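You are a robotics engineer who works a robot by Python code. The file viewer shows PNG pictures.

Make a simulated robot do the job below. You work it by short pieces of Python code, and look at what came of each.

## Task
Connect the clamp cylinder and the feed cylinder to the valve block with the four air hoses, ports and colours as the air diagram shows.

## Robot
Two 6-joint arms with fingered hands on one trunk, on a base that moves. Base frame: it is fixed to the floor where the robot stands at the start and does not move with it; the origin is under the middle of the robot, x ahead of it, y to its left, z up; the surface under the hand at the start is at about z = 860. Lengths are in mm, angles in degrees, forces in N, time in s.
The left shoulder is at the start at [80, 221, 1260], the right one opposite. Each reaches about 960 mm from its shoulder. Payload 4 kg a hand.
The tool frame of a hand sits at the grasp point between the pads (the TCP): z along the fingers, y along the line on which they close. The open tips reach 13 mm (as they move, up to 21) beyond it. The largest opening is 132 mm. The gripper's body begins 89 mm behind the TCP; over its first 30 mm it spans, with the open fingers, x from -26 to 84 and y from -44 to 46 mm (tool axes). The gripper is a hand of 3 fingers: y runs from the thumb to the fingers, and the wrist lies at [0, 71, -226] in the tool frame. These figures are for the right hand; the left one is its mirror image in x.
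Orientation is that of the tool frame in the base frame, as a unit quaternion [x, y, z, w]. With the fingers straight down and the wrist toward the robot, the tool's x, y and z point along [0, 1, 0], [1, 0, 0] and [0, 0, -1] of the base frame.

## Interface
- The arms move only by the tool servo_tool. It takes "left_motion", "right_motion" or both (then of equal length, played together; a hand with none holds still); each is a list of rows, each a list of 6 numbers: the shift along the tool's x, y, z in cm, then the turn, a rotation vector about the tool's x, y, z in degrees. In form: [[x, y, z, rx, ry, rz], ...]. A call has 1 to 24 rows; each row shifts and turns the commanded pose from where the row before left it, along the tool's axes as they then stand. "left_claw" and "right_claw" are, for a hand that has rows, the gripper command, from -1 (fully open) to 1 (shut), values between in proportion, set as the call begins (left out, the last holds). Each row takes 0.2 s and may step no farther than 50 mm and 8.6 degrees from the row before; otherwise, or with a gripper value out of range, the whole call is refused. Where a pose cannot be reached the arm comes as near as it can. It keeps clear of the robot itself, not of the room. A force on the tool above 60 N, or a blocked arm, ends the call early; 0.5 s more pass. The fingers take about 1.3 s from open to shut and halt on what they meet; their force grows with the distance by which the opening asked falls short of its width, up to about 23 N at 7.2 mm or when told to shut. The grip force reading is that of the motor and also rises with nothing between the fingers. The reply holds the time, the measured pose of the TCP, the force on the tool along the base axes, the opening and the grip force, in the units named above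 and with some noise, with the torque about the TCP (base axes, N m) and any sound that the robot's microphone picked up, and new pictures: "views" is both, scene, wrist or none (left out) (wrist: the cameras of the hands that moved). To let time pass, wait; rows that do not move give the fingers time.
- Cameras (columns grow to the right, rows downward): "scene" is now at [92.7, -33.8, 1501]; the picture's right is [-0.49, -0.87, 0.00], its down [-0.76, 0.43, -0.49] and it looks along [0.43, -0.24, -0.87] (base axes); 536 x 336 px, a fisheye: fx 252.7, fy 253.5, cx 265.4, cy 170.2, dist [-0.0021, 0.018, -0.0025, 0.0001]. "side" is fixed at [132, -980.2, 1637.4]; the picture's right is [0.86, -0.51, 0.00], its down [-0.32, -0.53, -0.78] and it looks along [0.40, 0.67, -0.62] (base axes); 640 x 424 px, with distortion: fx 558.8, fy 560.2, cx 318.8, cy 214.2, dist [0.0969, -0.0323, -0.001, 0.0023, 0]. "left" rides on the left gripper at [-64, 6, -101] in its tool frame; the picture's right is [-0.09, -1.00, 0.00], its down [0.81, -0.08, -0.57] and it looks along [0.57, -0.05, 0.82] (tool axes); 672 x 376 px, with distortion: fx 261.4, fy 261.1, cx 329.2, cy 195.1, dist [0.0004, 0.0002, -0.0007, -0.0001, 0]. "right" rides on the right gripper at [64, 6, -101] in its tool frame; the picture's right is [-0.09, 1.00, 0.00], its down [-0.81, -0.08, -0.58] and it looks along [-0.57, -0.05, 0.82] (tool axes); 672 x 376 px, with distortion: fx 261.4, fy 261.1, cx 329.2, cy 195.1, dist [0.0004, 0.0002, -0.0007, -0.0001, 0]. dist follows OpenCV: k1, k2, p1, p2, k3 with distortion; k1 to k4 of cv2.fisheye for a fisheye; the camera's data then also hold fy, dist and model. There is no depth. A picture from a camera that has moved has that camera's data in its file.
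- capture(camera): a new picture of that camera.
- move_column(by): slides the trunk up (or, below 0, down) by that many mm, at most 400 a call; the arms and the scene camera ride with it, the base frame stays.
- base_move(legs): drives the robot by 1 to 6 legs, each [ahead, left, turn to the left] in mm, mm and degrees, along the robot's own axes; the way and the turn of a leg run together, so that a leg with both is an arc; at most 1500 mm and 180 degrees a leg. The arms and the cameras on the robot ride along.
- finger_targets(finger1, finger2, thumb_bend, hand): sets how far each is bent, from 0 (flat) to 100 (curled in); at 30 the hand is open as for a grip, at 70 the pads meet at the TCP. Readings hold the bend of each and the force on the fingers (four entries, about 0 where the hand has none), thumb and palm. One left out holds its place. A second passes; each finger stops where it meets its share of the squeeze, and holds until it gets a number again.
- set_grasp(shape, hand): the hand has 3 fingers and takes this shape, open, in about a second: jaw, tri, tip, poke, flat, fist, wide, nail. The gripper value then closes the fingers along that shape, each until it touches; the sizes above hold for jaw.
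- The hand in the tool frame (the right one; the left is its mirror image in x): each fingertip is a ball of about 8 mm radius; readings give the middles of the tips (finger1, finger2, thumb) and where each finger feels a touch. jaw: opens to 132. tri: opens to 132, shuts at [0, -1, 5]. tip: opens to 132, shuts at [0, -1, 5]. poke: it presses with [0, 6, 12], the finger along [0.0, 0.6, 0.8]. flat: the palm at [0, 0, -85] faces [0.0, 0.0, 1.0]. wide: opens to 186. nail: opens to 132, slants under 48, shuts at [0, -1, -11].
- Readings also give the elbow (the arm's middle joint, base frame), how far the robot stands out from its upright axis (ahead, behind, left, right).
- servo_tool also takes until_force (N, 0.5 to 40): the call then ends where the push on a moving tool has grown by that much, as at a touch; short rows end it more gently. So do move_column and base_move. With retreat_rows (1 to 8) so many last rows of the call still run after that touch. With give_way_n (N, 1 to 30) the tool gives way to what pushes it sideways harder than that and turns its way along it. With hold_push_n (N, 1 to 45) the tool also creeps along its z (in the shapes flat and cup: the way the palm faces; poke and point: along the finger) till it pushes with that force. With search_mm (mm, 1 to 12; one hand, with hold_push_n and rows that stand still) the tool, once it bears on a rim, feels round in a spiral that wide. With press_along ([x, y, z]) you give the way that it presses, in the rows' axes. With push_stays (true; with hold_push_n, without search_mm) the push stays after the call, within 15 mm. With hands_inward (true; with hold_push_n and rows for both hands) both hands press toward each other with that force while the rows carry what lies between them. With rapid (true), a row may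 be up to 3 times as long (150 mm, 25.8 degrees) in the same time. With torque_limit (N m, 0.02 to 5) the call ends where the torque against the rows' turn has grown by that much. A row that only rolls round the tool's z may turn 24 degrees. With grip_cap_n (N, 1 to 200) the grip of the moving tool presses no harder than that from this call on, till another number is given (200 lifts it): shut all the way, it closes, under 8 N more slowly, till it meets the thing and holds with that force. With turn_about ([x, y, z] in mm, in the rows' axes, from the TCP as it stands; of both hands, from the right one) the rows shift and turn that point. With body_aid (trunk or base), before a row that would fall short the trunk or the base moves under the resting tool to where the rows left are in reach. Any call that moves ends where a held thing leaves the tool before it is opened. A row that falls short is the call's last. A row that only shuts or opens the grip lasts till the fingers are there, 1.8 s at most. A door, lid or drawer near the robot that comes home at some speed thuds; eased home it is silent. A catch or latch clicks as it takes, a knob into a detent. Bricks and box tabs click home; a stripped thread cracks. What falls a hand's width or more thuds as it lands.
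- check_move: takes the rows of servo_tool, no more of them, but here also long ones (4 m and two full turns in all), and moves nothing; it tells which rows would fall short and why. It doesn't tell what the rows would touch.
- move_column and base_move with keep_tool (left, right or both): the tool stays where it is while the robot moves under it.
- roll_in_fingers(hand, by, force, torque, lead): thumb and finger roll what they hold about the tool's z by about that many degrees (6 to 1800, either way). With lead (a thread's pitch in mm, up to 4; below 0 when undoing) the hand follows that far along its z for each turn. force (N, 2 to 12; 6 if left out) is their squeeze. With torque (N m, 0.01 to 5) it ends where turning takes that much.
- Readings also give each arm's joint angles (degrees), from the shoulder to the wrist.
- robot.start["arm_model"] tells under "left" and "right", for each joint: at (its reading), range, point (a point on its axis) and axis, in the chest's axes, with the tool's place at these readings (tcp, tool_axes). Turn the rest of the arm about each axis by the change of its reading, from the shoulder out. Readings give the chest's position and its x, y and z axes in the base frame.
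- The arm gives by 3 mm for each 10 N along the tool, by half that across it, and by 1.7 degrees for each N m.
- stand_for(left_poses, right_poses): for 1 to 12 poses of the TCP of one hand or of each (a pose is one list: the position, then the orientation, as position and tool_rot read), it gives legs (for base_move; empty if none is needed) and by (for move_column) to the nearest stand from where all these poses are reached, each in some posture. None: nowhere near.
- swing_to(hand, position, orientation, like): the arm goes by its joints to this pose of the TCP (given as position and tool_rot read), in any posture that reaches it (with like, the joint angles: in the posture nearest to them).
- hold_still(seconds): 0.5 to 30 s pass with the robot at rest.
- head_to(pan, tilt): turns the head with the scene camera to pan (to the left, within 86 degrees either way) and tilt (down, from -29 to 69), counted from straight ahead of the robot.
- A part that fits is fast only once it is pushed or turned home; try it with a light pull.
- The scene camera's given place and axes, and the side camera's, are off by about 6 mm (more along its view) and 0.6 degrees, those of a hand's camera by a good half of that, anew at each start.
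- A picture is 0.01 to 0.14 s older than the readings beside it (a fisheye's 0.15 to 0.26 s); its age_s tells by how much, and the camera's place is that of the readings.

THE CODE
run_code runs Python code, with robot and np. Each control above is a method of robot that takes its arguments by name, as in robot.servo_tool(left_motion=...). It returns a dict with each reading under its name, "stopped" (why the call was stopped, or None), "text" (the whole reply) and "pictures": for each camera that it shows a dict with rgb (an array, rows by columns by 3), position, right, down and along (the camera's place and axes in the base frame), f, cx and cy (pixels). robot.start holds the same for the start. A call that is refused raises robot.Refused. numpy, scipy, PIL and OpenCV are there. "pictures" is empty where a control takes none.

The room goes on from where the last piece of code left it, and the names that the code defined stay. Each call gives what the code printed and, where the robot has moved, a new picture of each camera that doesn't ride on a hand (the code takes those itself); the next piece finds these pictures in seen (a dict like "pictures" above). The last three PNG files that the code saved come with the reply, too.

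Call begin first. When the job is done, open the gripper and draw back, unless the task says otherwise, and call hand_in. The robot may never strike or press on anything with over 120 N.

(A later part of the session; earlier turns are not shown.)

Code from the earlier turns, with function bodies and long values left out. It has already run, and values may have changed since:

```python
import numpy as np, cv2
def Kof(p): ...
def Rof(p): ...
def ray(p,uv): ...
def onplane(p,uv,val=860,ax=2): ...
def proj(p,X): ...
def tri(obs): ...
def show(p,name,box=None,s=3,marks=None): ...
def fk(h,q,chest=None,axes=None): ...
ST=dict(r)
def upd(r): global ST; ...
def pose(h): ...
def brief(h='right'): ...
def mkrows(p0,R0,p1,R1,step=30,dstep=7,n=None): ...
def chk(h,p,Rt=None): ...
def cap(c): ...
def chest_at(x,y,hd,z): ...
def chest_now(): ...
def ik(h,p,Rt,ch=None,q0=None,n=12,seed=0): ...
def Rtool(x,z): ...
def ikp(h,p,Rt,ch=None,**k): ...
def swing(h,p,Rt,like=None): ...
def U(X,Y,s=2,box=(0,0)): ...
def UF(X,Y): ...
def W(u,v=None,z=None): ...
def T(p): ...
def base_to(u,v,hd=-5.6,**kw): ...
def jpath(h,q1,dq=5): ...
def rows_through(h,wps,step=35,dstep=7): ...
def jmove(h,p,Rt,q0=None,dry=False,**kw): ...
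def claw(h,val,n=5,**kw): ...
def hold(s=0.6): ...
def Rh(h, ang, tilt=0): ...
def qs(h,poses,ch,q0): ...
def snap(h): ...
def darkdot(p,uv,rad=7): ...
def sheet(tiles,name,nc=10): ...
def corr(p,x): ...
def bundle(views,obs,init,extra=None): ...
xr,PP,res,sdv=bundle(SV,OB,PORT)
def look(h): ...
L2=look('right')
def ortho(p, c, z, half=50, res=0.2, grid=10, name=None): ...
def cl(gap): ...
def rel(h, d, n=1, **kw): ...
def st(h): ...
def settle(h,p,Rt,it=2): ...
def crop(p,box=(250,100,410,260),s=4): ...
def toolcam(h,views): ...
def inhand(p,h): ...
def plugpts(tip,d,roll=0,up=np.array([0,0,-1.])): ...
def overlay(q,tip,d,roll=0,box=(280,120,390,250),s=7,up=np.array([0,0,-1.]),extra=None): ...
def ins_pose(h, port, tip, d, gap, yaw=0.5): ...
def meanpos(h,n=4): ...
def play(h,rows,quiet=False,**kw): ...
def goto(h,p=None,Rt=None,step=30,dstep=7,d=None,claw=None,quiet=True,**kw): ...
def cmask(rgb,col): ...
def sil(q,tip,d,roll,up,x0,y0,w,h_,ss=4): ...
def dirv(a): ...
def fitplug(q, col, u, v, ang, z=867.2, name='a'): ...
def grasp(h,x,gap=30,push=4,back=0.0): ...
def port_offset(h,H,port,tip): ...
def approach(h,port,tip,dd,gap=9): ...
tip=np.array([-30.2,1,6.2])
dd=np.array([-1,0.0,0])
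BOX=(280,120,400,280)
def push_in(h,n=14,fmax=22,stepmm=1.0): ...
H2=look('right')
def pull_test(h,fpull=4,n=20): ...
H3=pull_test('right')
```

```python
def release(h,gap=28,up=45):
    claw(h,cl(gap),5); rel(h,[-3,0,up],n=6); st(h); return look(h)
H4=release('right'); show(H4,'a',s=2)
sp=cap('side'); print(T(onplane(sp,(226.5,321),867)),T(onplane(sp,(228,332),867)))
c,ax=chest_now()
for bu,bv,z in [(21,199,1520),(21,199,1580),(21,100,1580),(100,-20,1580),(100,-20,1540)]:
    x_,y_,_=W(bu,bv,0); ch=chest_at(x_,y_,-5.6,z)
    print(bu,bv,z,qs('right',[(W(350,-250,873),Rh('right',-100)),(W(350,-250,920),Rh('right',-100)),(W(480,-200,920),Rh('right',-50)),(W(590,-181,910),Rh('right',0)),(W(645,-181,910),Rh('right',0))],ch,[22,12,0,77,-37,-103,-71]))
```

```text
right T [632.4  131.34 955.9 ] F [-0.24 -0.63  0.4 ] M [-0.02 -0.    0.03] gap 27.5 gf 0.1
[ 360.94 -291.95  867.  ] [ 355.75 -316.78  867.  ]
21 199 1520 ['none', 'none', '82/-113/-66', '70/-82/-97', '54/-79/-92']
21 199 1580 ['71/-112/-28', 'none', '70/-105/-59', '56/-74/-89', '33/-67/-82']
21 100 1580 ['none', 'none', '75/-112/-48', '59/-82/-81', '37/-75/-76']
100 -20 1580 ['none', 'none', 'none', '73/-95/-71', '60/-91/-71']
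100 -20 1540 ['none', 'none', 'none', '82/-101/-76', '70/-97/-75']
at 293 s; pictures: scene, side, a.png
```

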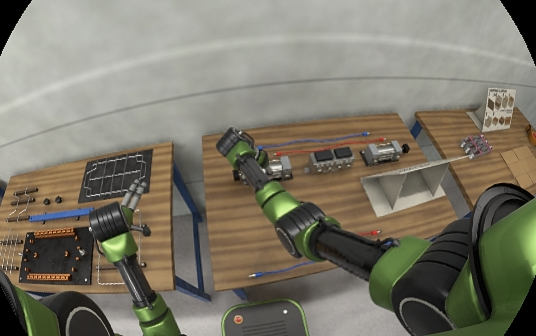

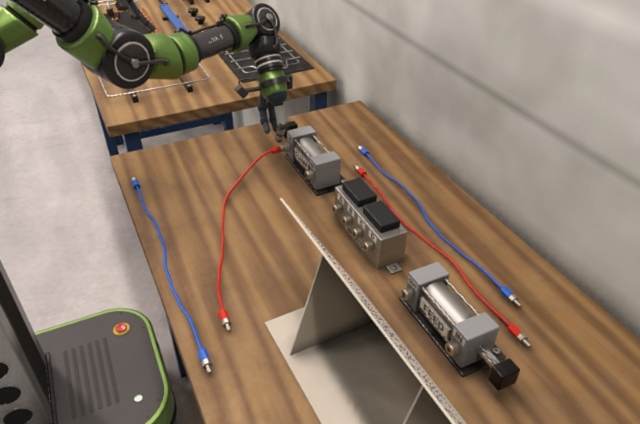

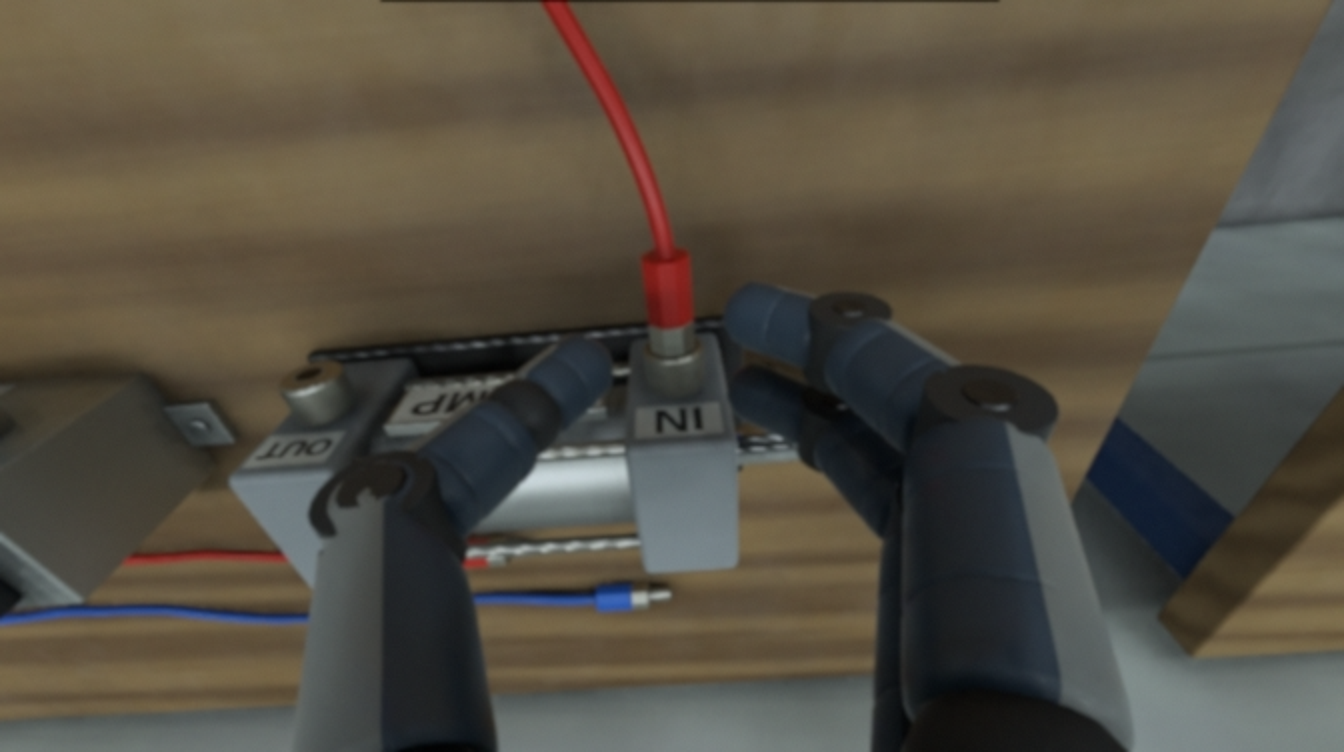

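```python
x=fitplug(L2,'blue',303,186,90,name=None)
pa=jmove('right',W(x[0],x[1]-3,915),Rh('right',x[2]),dry=True)
goto('right',W(560,140,965),Rh('right',20))
jmove('right',W(x[0],x[1]-3,905),Rh('right',x[2]))
Q=look('right'); x=fitplug(Q,'blue',*x)
```

```text
plug grip point [302.9  185.48  90.17] cost -1287
target q [ -57.34  -21.6     0.    115.37  -34.44  -72.65 -118.57] tcp range [302.9  151.79 889.04] [605.94 209.02 939.38]
target q [ -57.15  -21.58    0.    113.49  -34.71  -71.02 -117.62] tcp range [302.9  159.33 902.88] [528.03 192.36 950.19]
t 298.2 right pos [317.7 151.  902.2] q [ -57.3  -21.6    0.   113.2  -34.9  -70.9 -117.5] F [-0.2  0.3 -0.6] M [-0.01, 0.03, 0.0] gap 27.5 gf 0.1 stop None
plug grip point [302.43 183.04  90.58] cost -838
at 299 s; pictures: scene, side, a.png
```

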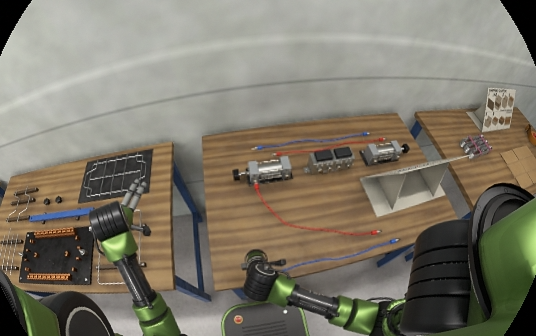

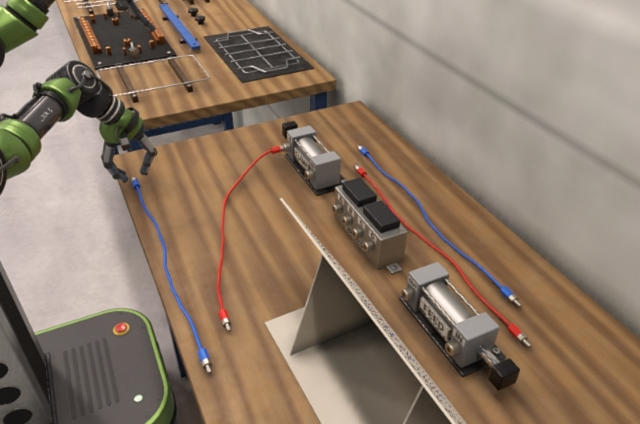

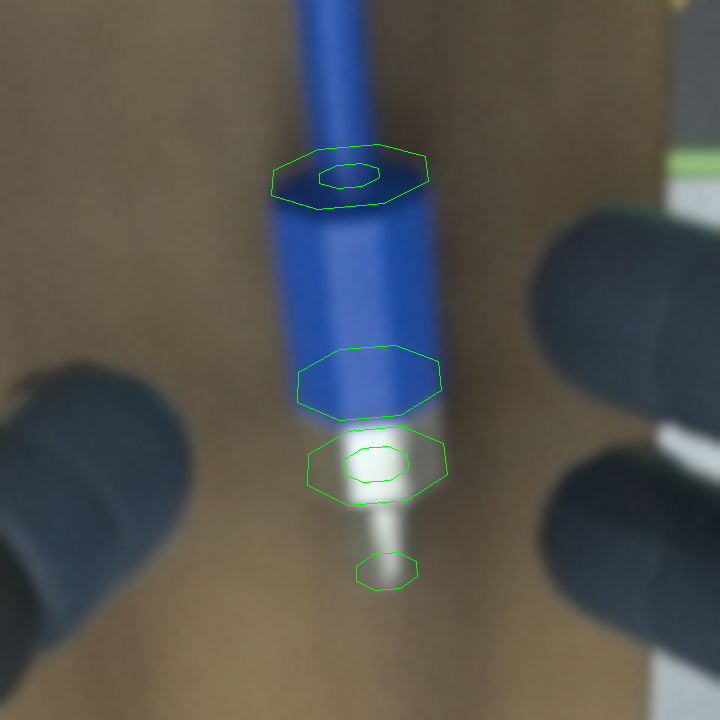

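```python
x[1]=184
G1,G2=grasp('right',x,gap=26)
sheet([overlay(inhand(g,'right'),tip,dd,0,box=BOX,s=6) for g in (G1,G2)],'a',2)
```

```text
right T [302.26 184.27 875.1 ] F [ 0.64 -1.44  3.6 ] M [-0.03 -0.03  0.  ] gap 25.2 gf 0.1
  right T [303.2  184.97 874.9 ] F [0.07 0.31 7.  ] M [-0.02 -0.02  0.  ] gap 17.2 gf 0.9
  right T [302.71 184.82 874.4 ] F [-1.87 -0.38  4.1 ] M [0.03 0.08 0.  ] gap 16.3 gf 23.2
[[11.7, 14.4, 4.2], [-12.2, 14.5, 4.3], [-0.1, -12.2, 1.9]] [10.6, 12.1, 0.0, 0.1, 18.6, 0.0]
  right T [303.36 184.28 901.7 ] F [0.49 1.15 0.  ] M [-0.02  0.04  0.  ] gap 15.3 gf 23.4
[[11.4, 13.8, 4.9], [-11.8, 13.9, 4.9], [-0.1, -12.2, 1.9]] [10.1, 9.1, 0.0, 0.0, 19.1, 0.0]
at 309 s; pictures: scene, side, a.png
```

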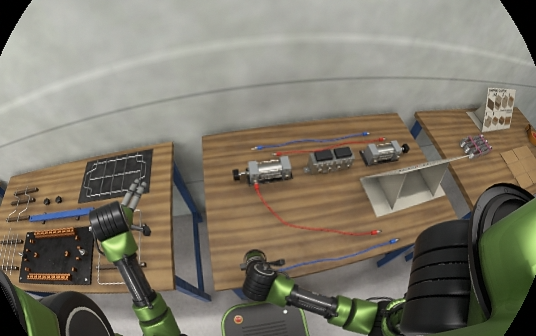

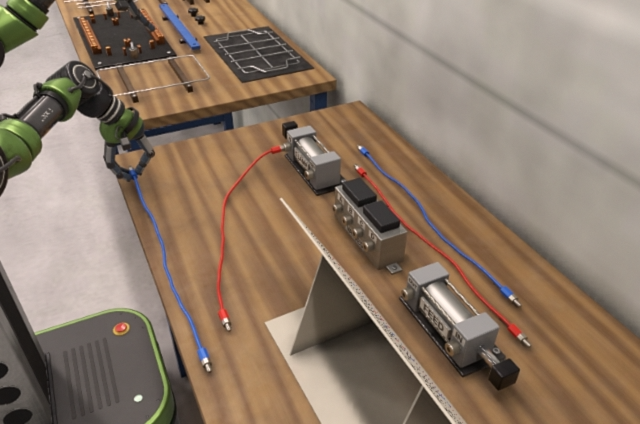

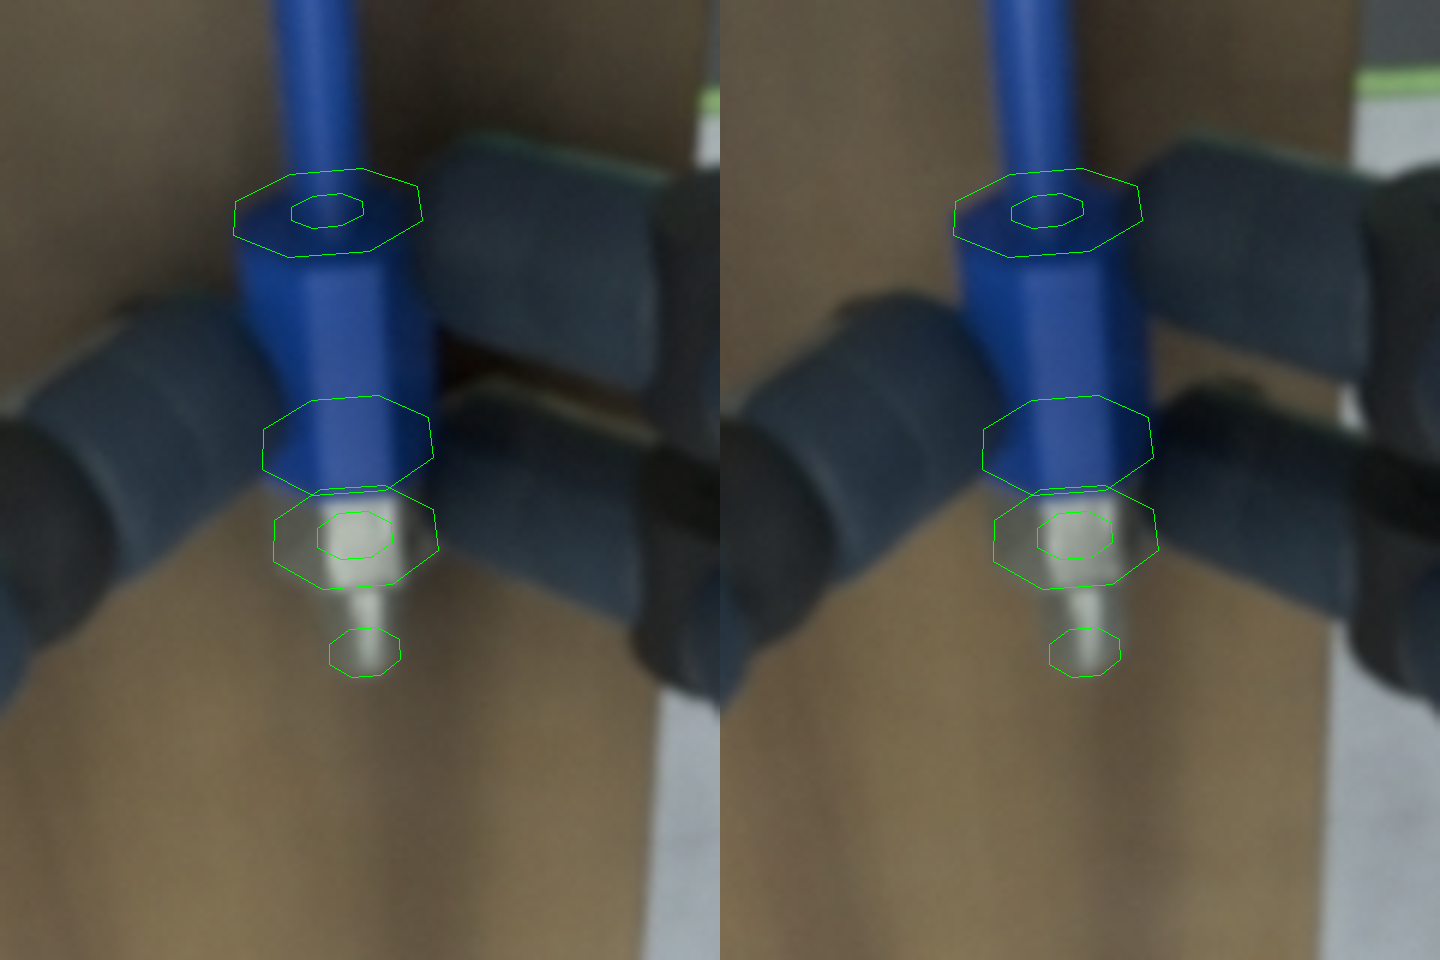

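```python
def carry(h,wps,step=18):
    rows=rows_through(h,[(W(u,v,z),Rh(h,a)) for u,v,z,a in wps],step=step,dstep=5)
    # check with own ik
    q=np.array(ST[h+'_joint angles'])
    for u,v,z,a in wps:
        s=ik(h,W(u,v,z),Rh(h,a),q0=q); assert s,('no ik',u,v,z,a); q=s[0]
    return play(h,rows,quiet=True)
carry('right',[(400,185,930,80),(500,145,945,55),(570,70,940,25),(585,10,920,3)])
tip=np.array([-30.2,1.1,6.2])
H1,off=approach('right',PP['cOUT'],tip,dd); print(off)
rel('right',[0,off[1],off[2]]); 
rel('right',[off[0]-2,0,0],n=4); H2=look('right'); st('right')
sheet([overlay(inhand(g,'right'),tip,dd,0,box=BOX,s=6) for g in (H1,H2)],'a',2)
```

```text
port in tool: readings [-40.1    2.08   6.66] picture [-40.1    1.18   8.41]  tip->port (u,v,z) [ 9.9   0.12 -2.19]
port in tool: readings [-40.1    2.08   6.66] picture [-40.1    1.18   8.36]  tip->port (u,v,z) [ 9.9   0.13 -2.14]
port in tool: readings [-40.2    2.09   6.66] picture [-40.2    1.16   8.47]  tip->port (u,v,z) [10.    0.11 -2.25]
  right T [614.57  -0.33 909.3 ] F [ 0.26  0.43 -0.8 ] M [ 0.01 -0.02  0.  ] gap 15.8 gf 23.1
[ 9.94  0.12 -2.19]
  right T [622.86   2.19 909.3 ] F [-0.42  0.16  0.9 ] M [0.03 0.01 0.03] gap 15.4 gf 23.1
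at 321 s; pictures: scene, side, a.png
```

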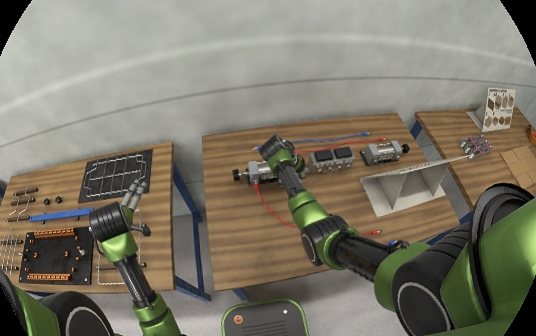

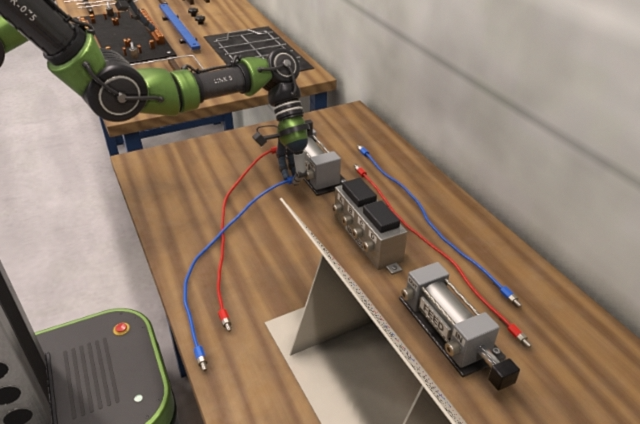

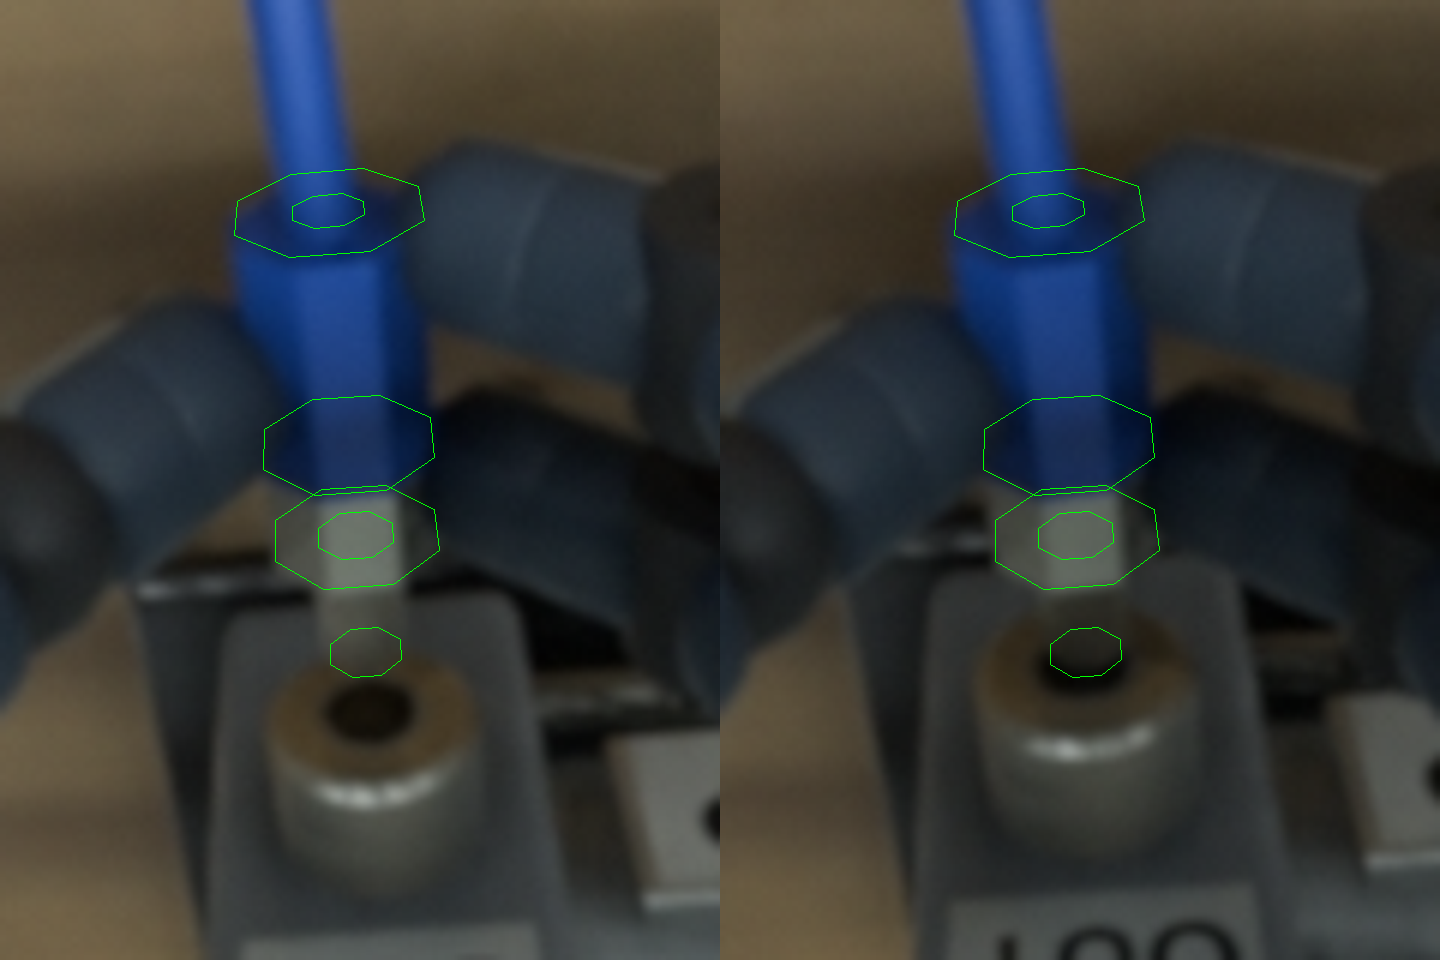

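```python
def push_in(h,n=26,fmax=24,stepmm=1.0):
    snapped=False; after=0
    for i in range(n):
        dd_=pose(h)[1].inv().apply(W(stepmm,0.01*stepmm,0))/10
        r=play(h,[[float(x) for x in dd_]+[0,0,0],[0]*6,[0]*6],quiet=True)
        f=T(ST[h+'_contact_force']); print(i,T(ST[h+'_position']),f,ST[h+'_finger_gap'])
        if 'snap' in r['text']: snapped=True
        if snapped:
            after+=1
            if after>=3 and -f[0]>12: break
        if -f[0]>fmax or np.abs(f[1:]).max()>8: break
    return snapped
rel('right',[0,0,0.5])
rel('right',[16,0.15,0],n=16,until_force=4); H2=look('right'); st('right')
depth=T(ST['right_position'])[0]-tip[0]-T(PP['cOUT'])[0]; print('depth',depth)
if depth>2.5:
    ok=push_in('right'); H3=look('right')
    sheet([overlay(inhand(g,'right'),tip,dd,0,box=BOX,s=6) for g in (H2,H3)],'a',2)
else: sheet([overlay(inhand(g,'right'),tip,dd,0,box=BOX,s=6) for g in (H2,)],'a',1)
```

```text
>> ["stopped in row 4 (right hand): the force on the tool changed by as much as was asked; the commanded pose now lies on the row's line, as far along as the tool got"]
  right T [623.02   2.61 909.4 ] F [-1.77 -0.37  0.2 ] M [ 0.01 -0.03 -0.02] gap 15.4 gf 23.0
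depth -1.5491821041021012
at 323 s; pictures: scene, side, a.png
```

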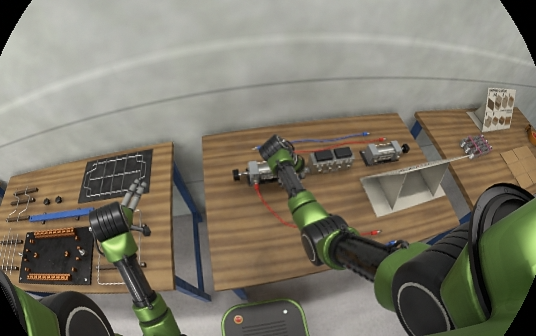

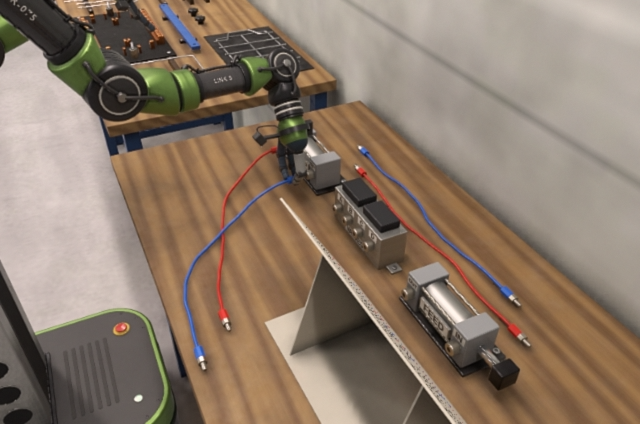

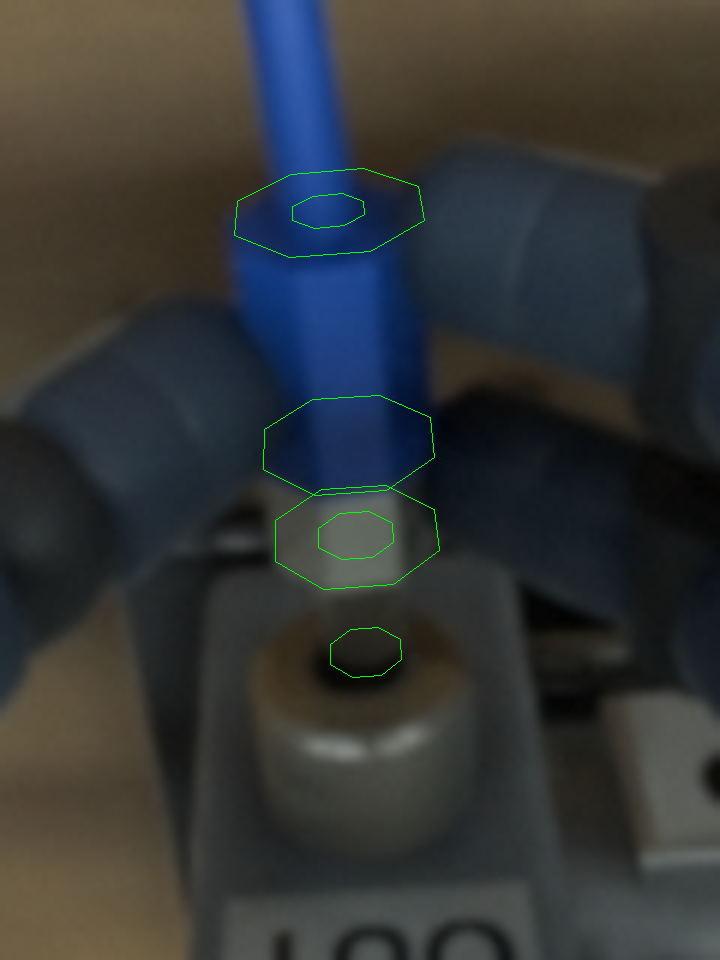

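```python
def probe(h,port,tip,n=14):
    rel(h,[n,0.01*n,0],n=n,until_force=4); H=look(h); st(h)
    depth=T(ST[h+'_position']+pose(h)[1].apply(tip))[0]-T(port)[0]; print('depth',depth); return H,depth
rel('right',[-3,0,0],n=2); rel('right',[0,-0.6,1.6]); hold()
tip=np.array([-31.5,1.1,7.5])
H2,depth=probe('right',PP['cOUT'],tip)
if depth>2.5:
    ok=push_in('right'); H3=look('right')
    sheet([overlay(inhand(g,'right'),tip,dd,0,box=BOX,s=6) for g in (H2,H3)],'a',2)
else: sheet([overlay(inhand(g,'right'),tip,dd,0,box=BOX,s=6) for g in (H2,)],'a',1)
```

```text
>> ["stopped in row 9 (right hand): the force on the tool changed by as much as was asked; the commanded pose now lies on the row's line, as far along as the tool got"]
  right T [626.91  -0.22 910.6 ] F [-0.92  0.21  1.3 ] M [ 0.   -0.04  0.01] gap 16.0 gf 23.3
depth 3.6524784684215774
0 [627.    -0.12 910.3 ] [-2.31 -0.03  2.5 ] 16.0
1 [627.19   0.   910.6 ] [-5.22 -0.01  1.  ] 15.7
2 [628.04   0.59 910.7 ] [-5.82  0.94  0.5 ] 15.7
3 [630.06   1.49 911.  ] [-4.11 -0.1   1.3 ] 15.7
4 [630.26   1.51 911.3 ] [-4.58  0.56  1.9 ] 15.7
5 [630.6    1.14 911.4 ] [-5.32  0.99  1.2 ] 15.7
6 [630.31   0.01 910.8 ] [-7.26  1.3   2.3 ] 15.7
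7 [630.81   0.06 910.6 ] [-8.84  1.04  1.5 ] 15.7
8 [632.54   0.83 910.5 ] [-11.41   1.59   2.3 ] 15.7
9 [632.64   0.84 910.5 ] [-10.48   1.28   2.4 ] 15.7
10 [633.04   0.88 910.4 ] [-11.57   2.18   2.5 ] 15.7
11 [632.65   0.74 910.2 ] [-12.55   0.88   2.2 ] 15.7
12 [633.14   0.79 910.  ] [-15.99   0.14   3.6 ] 15.7
13 [633.8    0.25 909.5 ] [-16.25  -0.29   4.  ] 15.7
  >> ['heard: snap']
14 [637.36   0.8  908.9 ] [-11.25   1.01   2.7 ] 15.7
15 [637.45   0.91 908.9 ] [-11.     0.53   2.2 ] 15.7
16 [637.78   0.64 908.8 ] [-14.05   0.83   3.1 ] 15.7
at 341 s; pictures: scene, side, a.png
```

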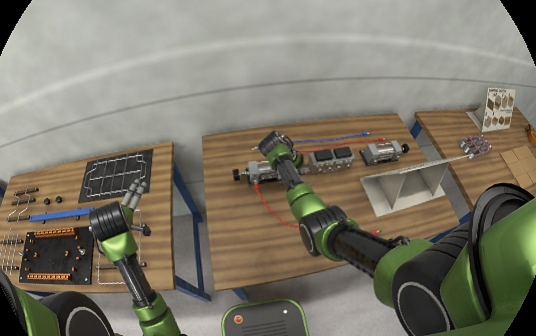

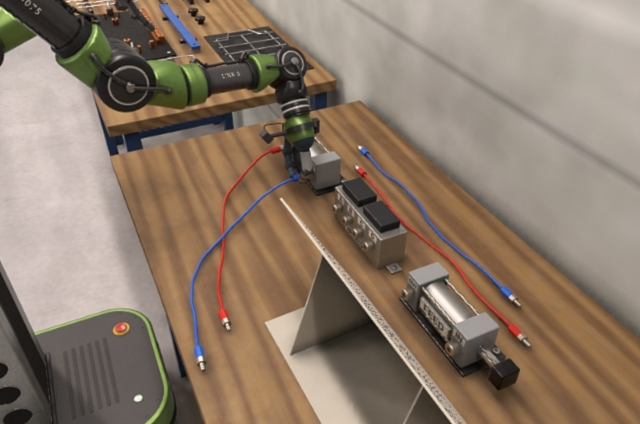

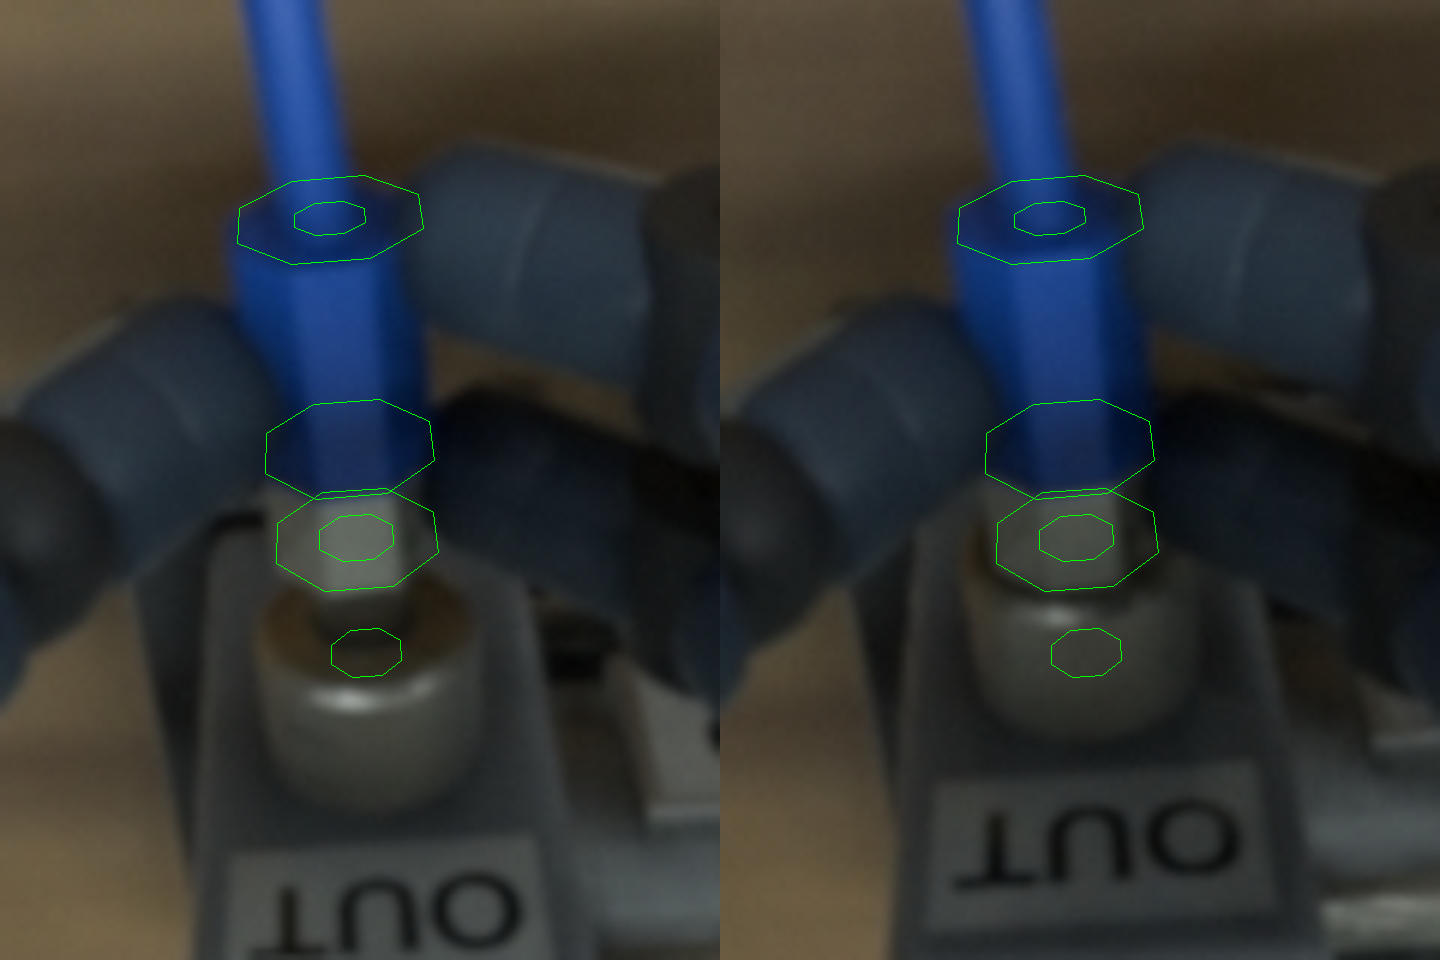

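```python
H3=pull_test('right'); H4=release('right'); show(H4,'a',s=2)
def qmove(h,q1,dry=False,**kw):
    path=jpath(h,np.array(q1,float)); P=np.array([T(a[0]) for a in path]); print('tcp range',P.min(0),P.max(0),'end',P[-1],'elbow',T(path[-1][2][3]),'wrist',T(path[-1][2][5]),'z axis',T(path[-1][1].apply([0,0,1])))
    if dry: return path
    return play(h,rows_through(h,path),**kw)
for q in ([10,0,0,130,-20,-70,-60],[10,-5,0,135,-20,-60,-60],[20,-10,0,135,-20,-70,-60]): qmove('right',q,dry=True)
```

```text
0 [637.57   0.72 908.9 ] [-11.75  -1.05   2.7 ]
1 [637.47   0.71 909.  ] [-7.82  0.84  2.8 ]
2 [637.25   0.89 909.1 ] [-4.11 -1.11  0.4 ]
3 [637.15   0.98 909.1 ] [-0.54 -1.66  1.9 ]
4 [636.95   0.96 909.2 ] [ 2.72 -0.04 -1.4 ]
5 [636.95   0.96 910.3 ] [ 6.44 -0.07 -0.7 ]
  right T [637.14   1.08 910.  ] F [ 1.18 -0.79  0.7 ] M [-0.01 -0.06 -0.01] gap 15.7 gf 22.4
  right T [632.56  -0.38 954.9 ] F [ 0.11 -0.09  0.4 ] M [-0.01 -0.04 -0.01] gap 28.9 gf 0.0
tcp range [ 641.04 -105.65  964.88] [ 682.43   -6.88 1253.34] end [ 641.04 -105.65 1253.34] elbow [ 139.19  -26.2  1144.55] wrist [ 421.25  -75.99 1335.13] z axis [ 0.96  0.15 -0.22]
tcp range [619.78 -93.81 963.19] [ 681.61   -6.35 1288.21] end [ 619.78  -93.81 1288.21] elbow [ 106.86  -20.49 1142.69] wrist [ 388.93  -70.28 1333.26] z axis [ 0.98  0.18 -0.08]
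tcp range [ 563.28 -178.08  959.7 ] [ 645.63  -13.81 1207.82] end [ 563.28 -178.08 1207.82] elbow [  75.76  -10.1  1143.69] wrist [ 359.47 -113.42 1308.59] z axis [ 0.95 -0.01 -0.3 ]
at 351 s; pictures: scene, side, a.png
```

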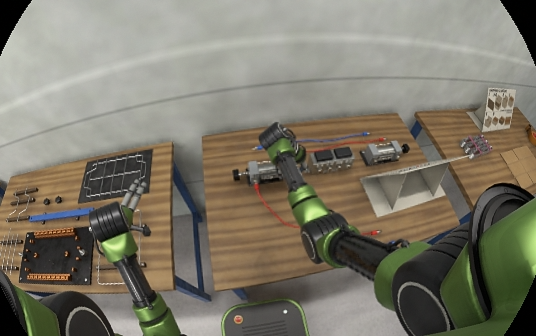

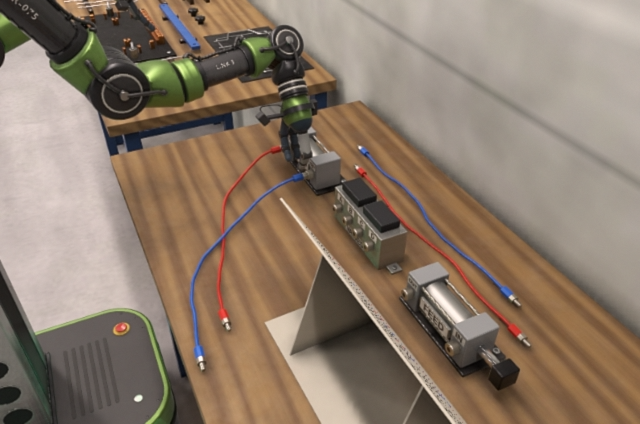

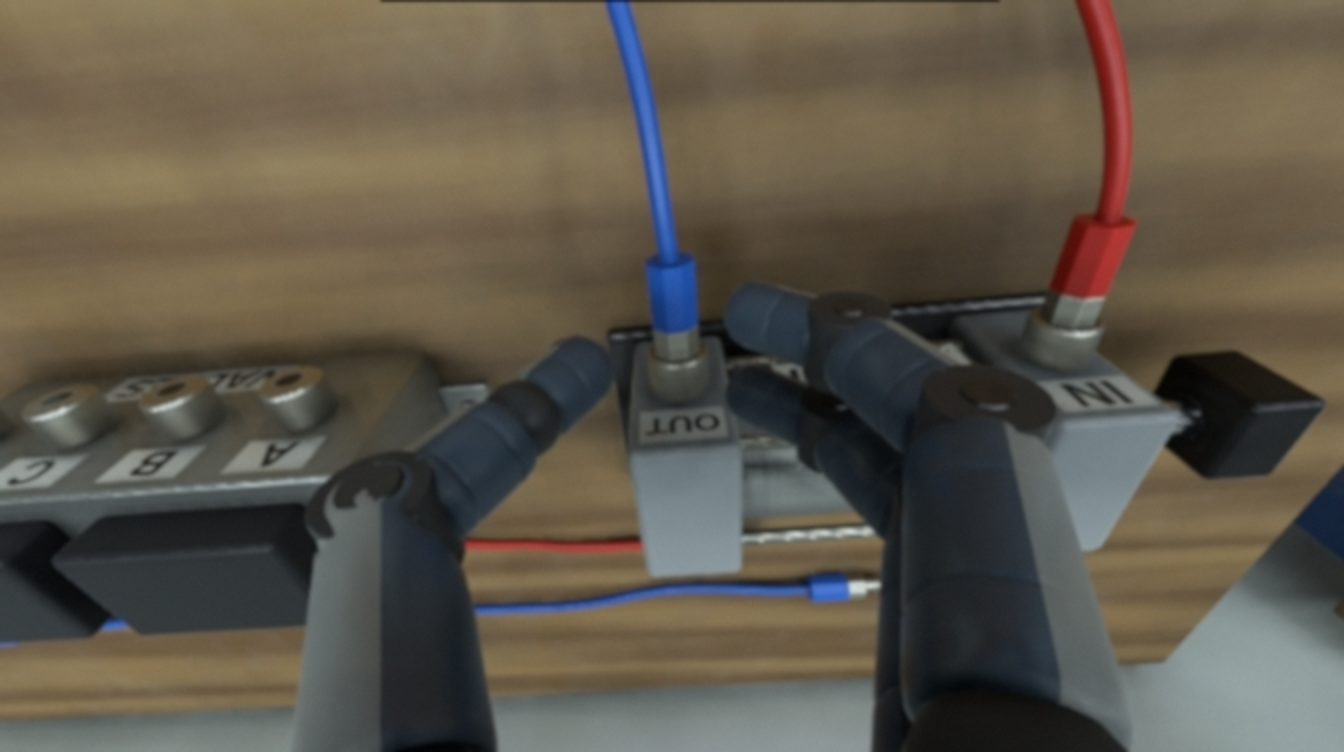

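```python
goto('right',W(600,0,990),Rh('right',0,15))
QPARK_R=[15,0,0,140,-20,-70,-60]
qmove('right',QPARK_R)
sp=cap('side'); print(T(onplane(sp,(222.5,316),867)),T(onplane(sp,(227,330),867)),T(onplane(sp,(199,353),867)),T(onplane(sp,(203,370),867)))
for bu,bv,z in [(40,-150,1520),(60,-200,1520),(60,-260,1520),(100,-150,1520),(20,-260,1500)]:
    x_,y_,_=W(bu,bv,0); ch=chest_at(x_,y_,-5.6,z)
    print(bu,bv,z,qs('left',[(W(360,-285,873),Rh('left',-100)),(W(300,-330,873),Rh('left',-100)),(W(300,-330,920),Rh('left',-100)),(W(480,-230,930),Rh('left',-50)),(W(570,-181,930),Rh('left',0)),(W(645,-181,910),Rh('left',0)),(W(645,-225,910),Rh('left',0))],ch,[-40,12,0,77,37,-90,100]))
```

```text
tcp range [ 605.51 -147.11 1014.34] [ 650.93  -12.11 1340.26] end [ 605.51 -147.11 1340.26] elbow [ 138.25  -31.16 1144.76] wrist [ 378.67  -95.62 1382.26] z axis [ 1.    0.06 -0.06]
t 356.6 right pos [ 587.  -206.5 1340.6] q [ 15.3   0.    0.  140.3 -19.8 -70.1 -60.4] F [-0.3  1.   0.2] M [0.0, 0.01, -0.02] gap 28.9 gf 0.1 stop None
[ 358.01 -277.76  867.  ] [ 355.53 -311.8   867.  ] [ 298.36 -338.42  867.  ] [ 295.18 -374.07  867.  ]
40 -150 1520 ['none', 'none', 'none', '82/93/85', '58/-109/-59', 'none', 'none']
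60 -200 1520 ['none', 'none', 'none', '92/93/82', '71/-111/-65', '45/-99/-61', '32/-96/-55']
60 -260 1520 ['none', 'none', 'none', 'none', '78/-109/-71', '55/-99/-68', '48/-99/-63']
100 -150 1520 ['none', '86/77/77', 'none', '90/98/89', 'none', '48/-104/-56', '35/-101/-50']
20 -260 1500 ['none', 'none', 'none', 'none', '73/-109/-73', '46/-97/-68', '36/-96/-62']
at 357 s; pictures: scene, side
```

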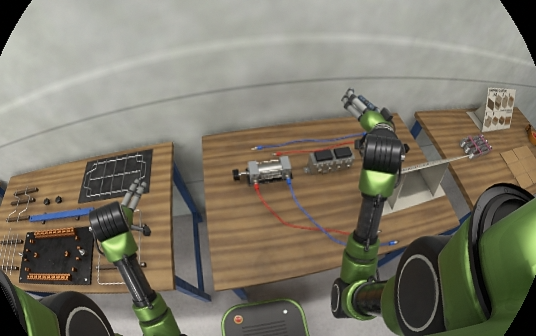

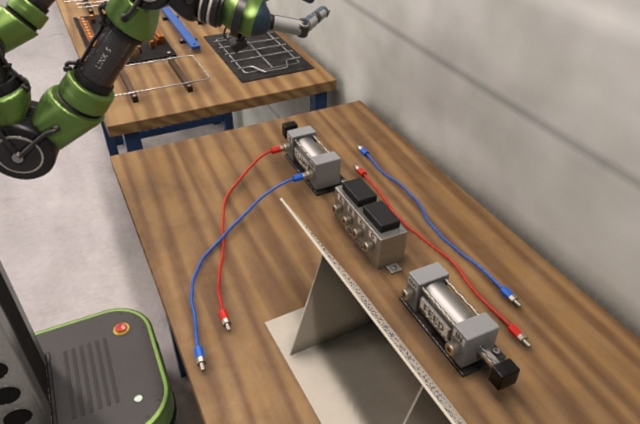

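```python
QG=[-45,0,0,90,-35,-80,-100]
for bu,bv,z in [(60,-200,1520),(60,-260,1520),(60,-300,1520),(20,-260,1500)]:
    x_,y_,_=W(bu,bv,0); ch=chest_at(x_,y_,-5.6,z)
    print(bu,bv,z,qs('left',[(W(360,-285,873),Rh('left',-95)),(W(300,-340,873),Rh('left',-95)),(W(300,-340,920),Rh('left',-95)),(W(480,-230,930),Rh('left',-50)),(W(570,-181,930),Rh('left',0)),(W(645,-181,910),Rh('left',0)),(W(645,-225,910),Rh('left',0))],ch,QG))
    ikp('left',W(300,-340,873),Rh('left',-95),ch,q0=QG)
```

```text
60 -200 1520 ['95/-69/-114', '90/-76/-104', '99/-83/-108', '92/-93/-97', '71/-111/-65', '45/-99/-61', '32/-96/-55']
   q [ -75.91   -2.03    0.     90.75  -38.49  -76.87 -104.05] elbow [ 145.42  -17.25 1144.14] wrist [ 195.93 -354.68 1098.64]
60 -260 1520 ['102/-65/-118', '99/-75/-106', '107/-81/-111', '99/-89/-103', '78/-109/-71', '55/-99/-68', '48/-99/-63']
   q [ -73.19  -10.82    0.     99.43  -38.03  -75.1  -106.18] elbow [ 129.48  -20.1  1144.77] wrist [ 195.93 -354.68 1098.64]
60 -300 1520 ['106/-62/-122', '104/-72/-107', '112/-79/-112', '103/-86/-107', '82/-107/-76', '60/-98/-72', '55/-99/-68']
   q [ -70.73  -16.54    0.    104.28  -37.71  -72.91 -107.64] elbow [ 115.37  -23.98 1149.93] wrist [ 195.93 -354.68 1098.64]
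20 -260 1500 ['103/-65/-126', '101/-73/-114', '108/-80/-118', '97/-89/-107', '73/-109/-73', '46/-97/-68', '36/-96/-62']
   q [ -66.35   -9.03    0.    101.13  -35.88  -73.76 -114.03] elbow [  89.47  -28.32 1123.92] wrist [ 195.94 -354.67 1098.65]
at 357 s; pictures: none, as the robot has not moved
```

```python
base_to(50,-270)
upd(robot.set_grasp(shape='tip',hand='left')); claw('left',cl(80),4)
jmove('left',W(570,-150,975),Rh('left',0,15),q0=QG)
hold(0.6); SL=[snap('left')]; show(SL[0],'a',s=2)
```

```text
base [  47.6  -274.36] -5.9 None
target q [ -23.46    5.73    0.     97.75  -43.62 -104.6   -71.51] tcp range [ 543.12 -150.    975.  ] [ 575.05   24.54 1106.22]
t 366.6 left pos [ 552.1 -205.2  975.7] q [ -23.7    5.2    0.    98.6  -43.8 -104.7  -71.6] F [-0.9  0.9 -0.6] M [0.0, -0.02, 0.05] gap 81.3 gf 0.1 stop None
at 367 s; pictures: scene, side, a.png
```

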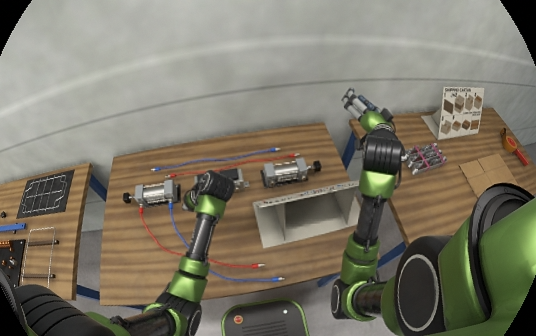

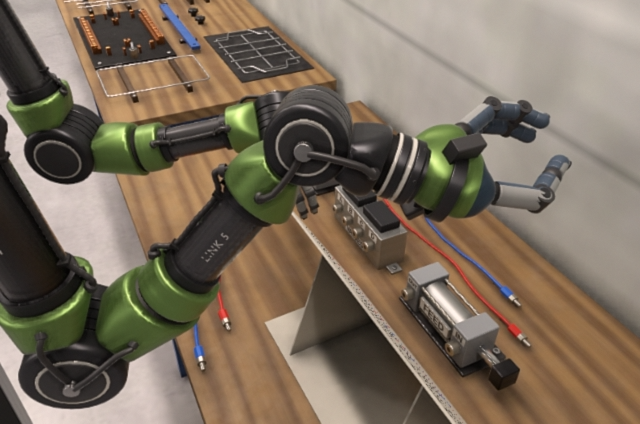

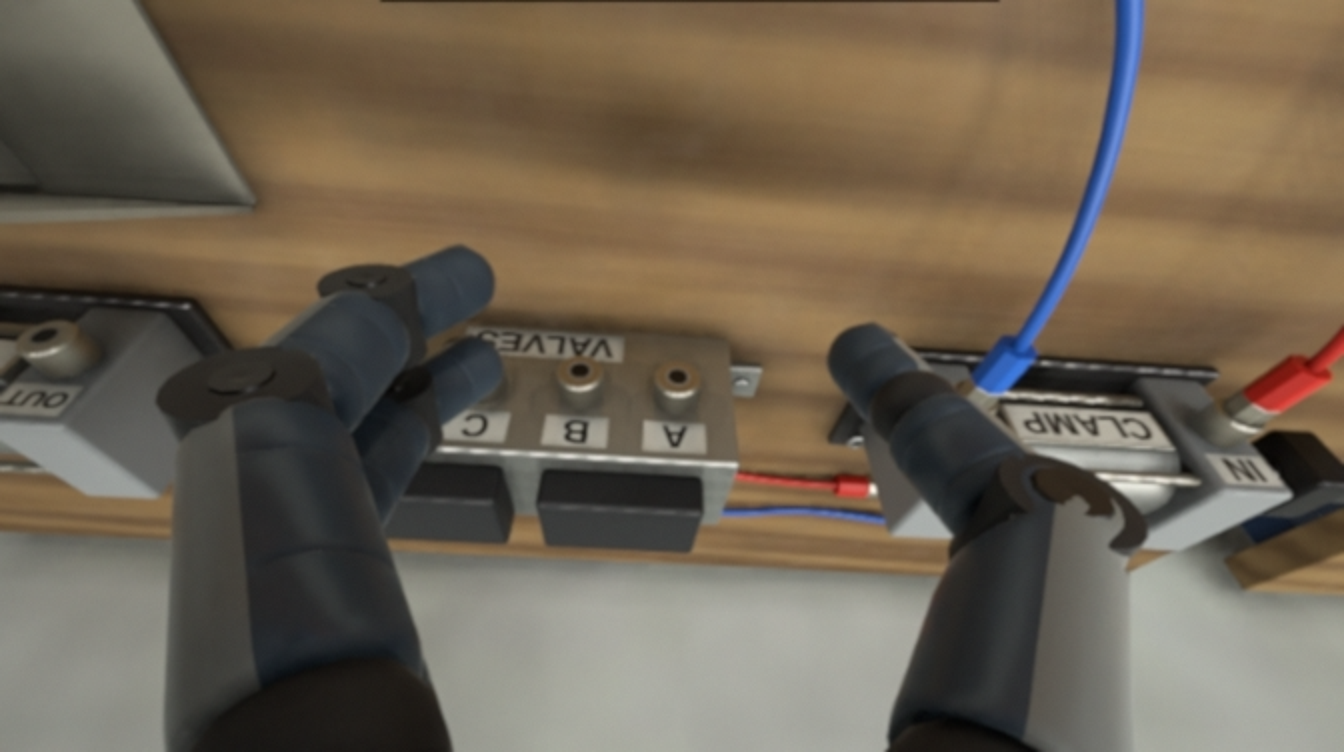

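```python
for pp,ang,tl in [(W(600,-150,960),0,0),(W(600,-181,912),0,0),(W(610,-205,912),0,0),(W(580,-190,910),0,0),(W(575,-140,912),0,0),(W(585,-140,935),-35,0),(W(585,-130,935),-30,20),(W(590,-160,935),0,25),(W(590,-185,930),20,0),(W(600,-180,940),15,-8),(W(610,-170,985),-10,0)]:
    Rt=Rh('left',ang,tl)
    if not ik('left',pp,Rt,q0=ST['left_joint angles']): print('skip',T(pp)); continue
    goto('left',pp,Rt); hold(0.6); SL.append(snap('left')); print(T(SL[-1]['tp']),ST['stopped'])
def detect(views,ports,name='a',rad=9):
    OBS=[];tiles=[]
    for i,p in enumerate(views):
        for k,X in ports.items():
            if (X-p['position'])@p['along']<30: continue
            d=darkdot(p,proj(p,X),rad)
            if d is None: continue
            OBS.append((i,k,d)); x,y=np.round(d).astype(int)
            t=cv2.resize(cv2.copyMakeBorder(p['rgb'],30,30,30,30,0)[y+10:y+51,x+10:x+51],(123,123),interpolation=cv2.INTER_CUBIC).copy()
            cv2.drawMarker(t,(int(round((d[0]-x+20.5)*3-.5)),int(round((d[1]-y+20.5)*3-.5))),(0,255,0),0,6,1)
            cv2.putText(t,'%d:%d %s'%(len(OBS)-1,i,k),(2,12),0,0.4,(255,255,0)); tiles.append(t)
    sheet(tiles,name); return OBS
PV={k:PP[k] for k in 'ABCD'}
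OL=detect(SL,PV)
```

```text
[ 601.13 -150.26  959.7 ] None
[ 599.38 -182.58  911.5 ] None
[ 609.3  -203.82  912.7 ] None
[ 581.54 -189.25  910.9 ] None
[ 575.07 -139.65  911.5 ] None
[ 585.16 -140.07  935.8 ] None
[ 583.11 -130.42  932.9 ] None
[ 590.76 -159.21  936.  ] None
skip [ 590. -185.  930.]
skip [ 600. -180.  940.]
[ 612.07 -171.59  985.3 ] None
at 383 s; pictures: scene, side, a.png
```

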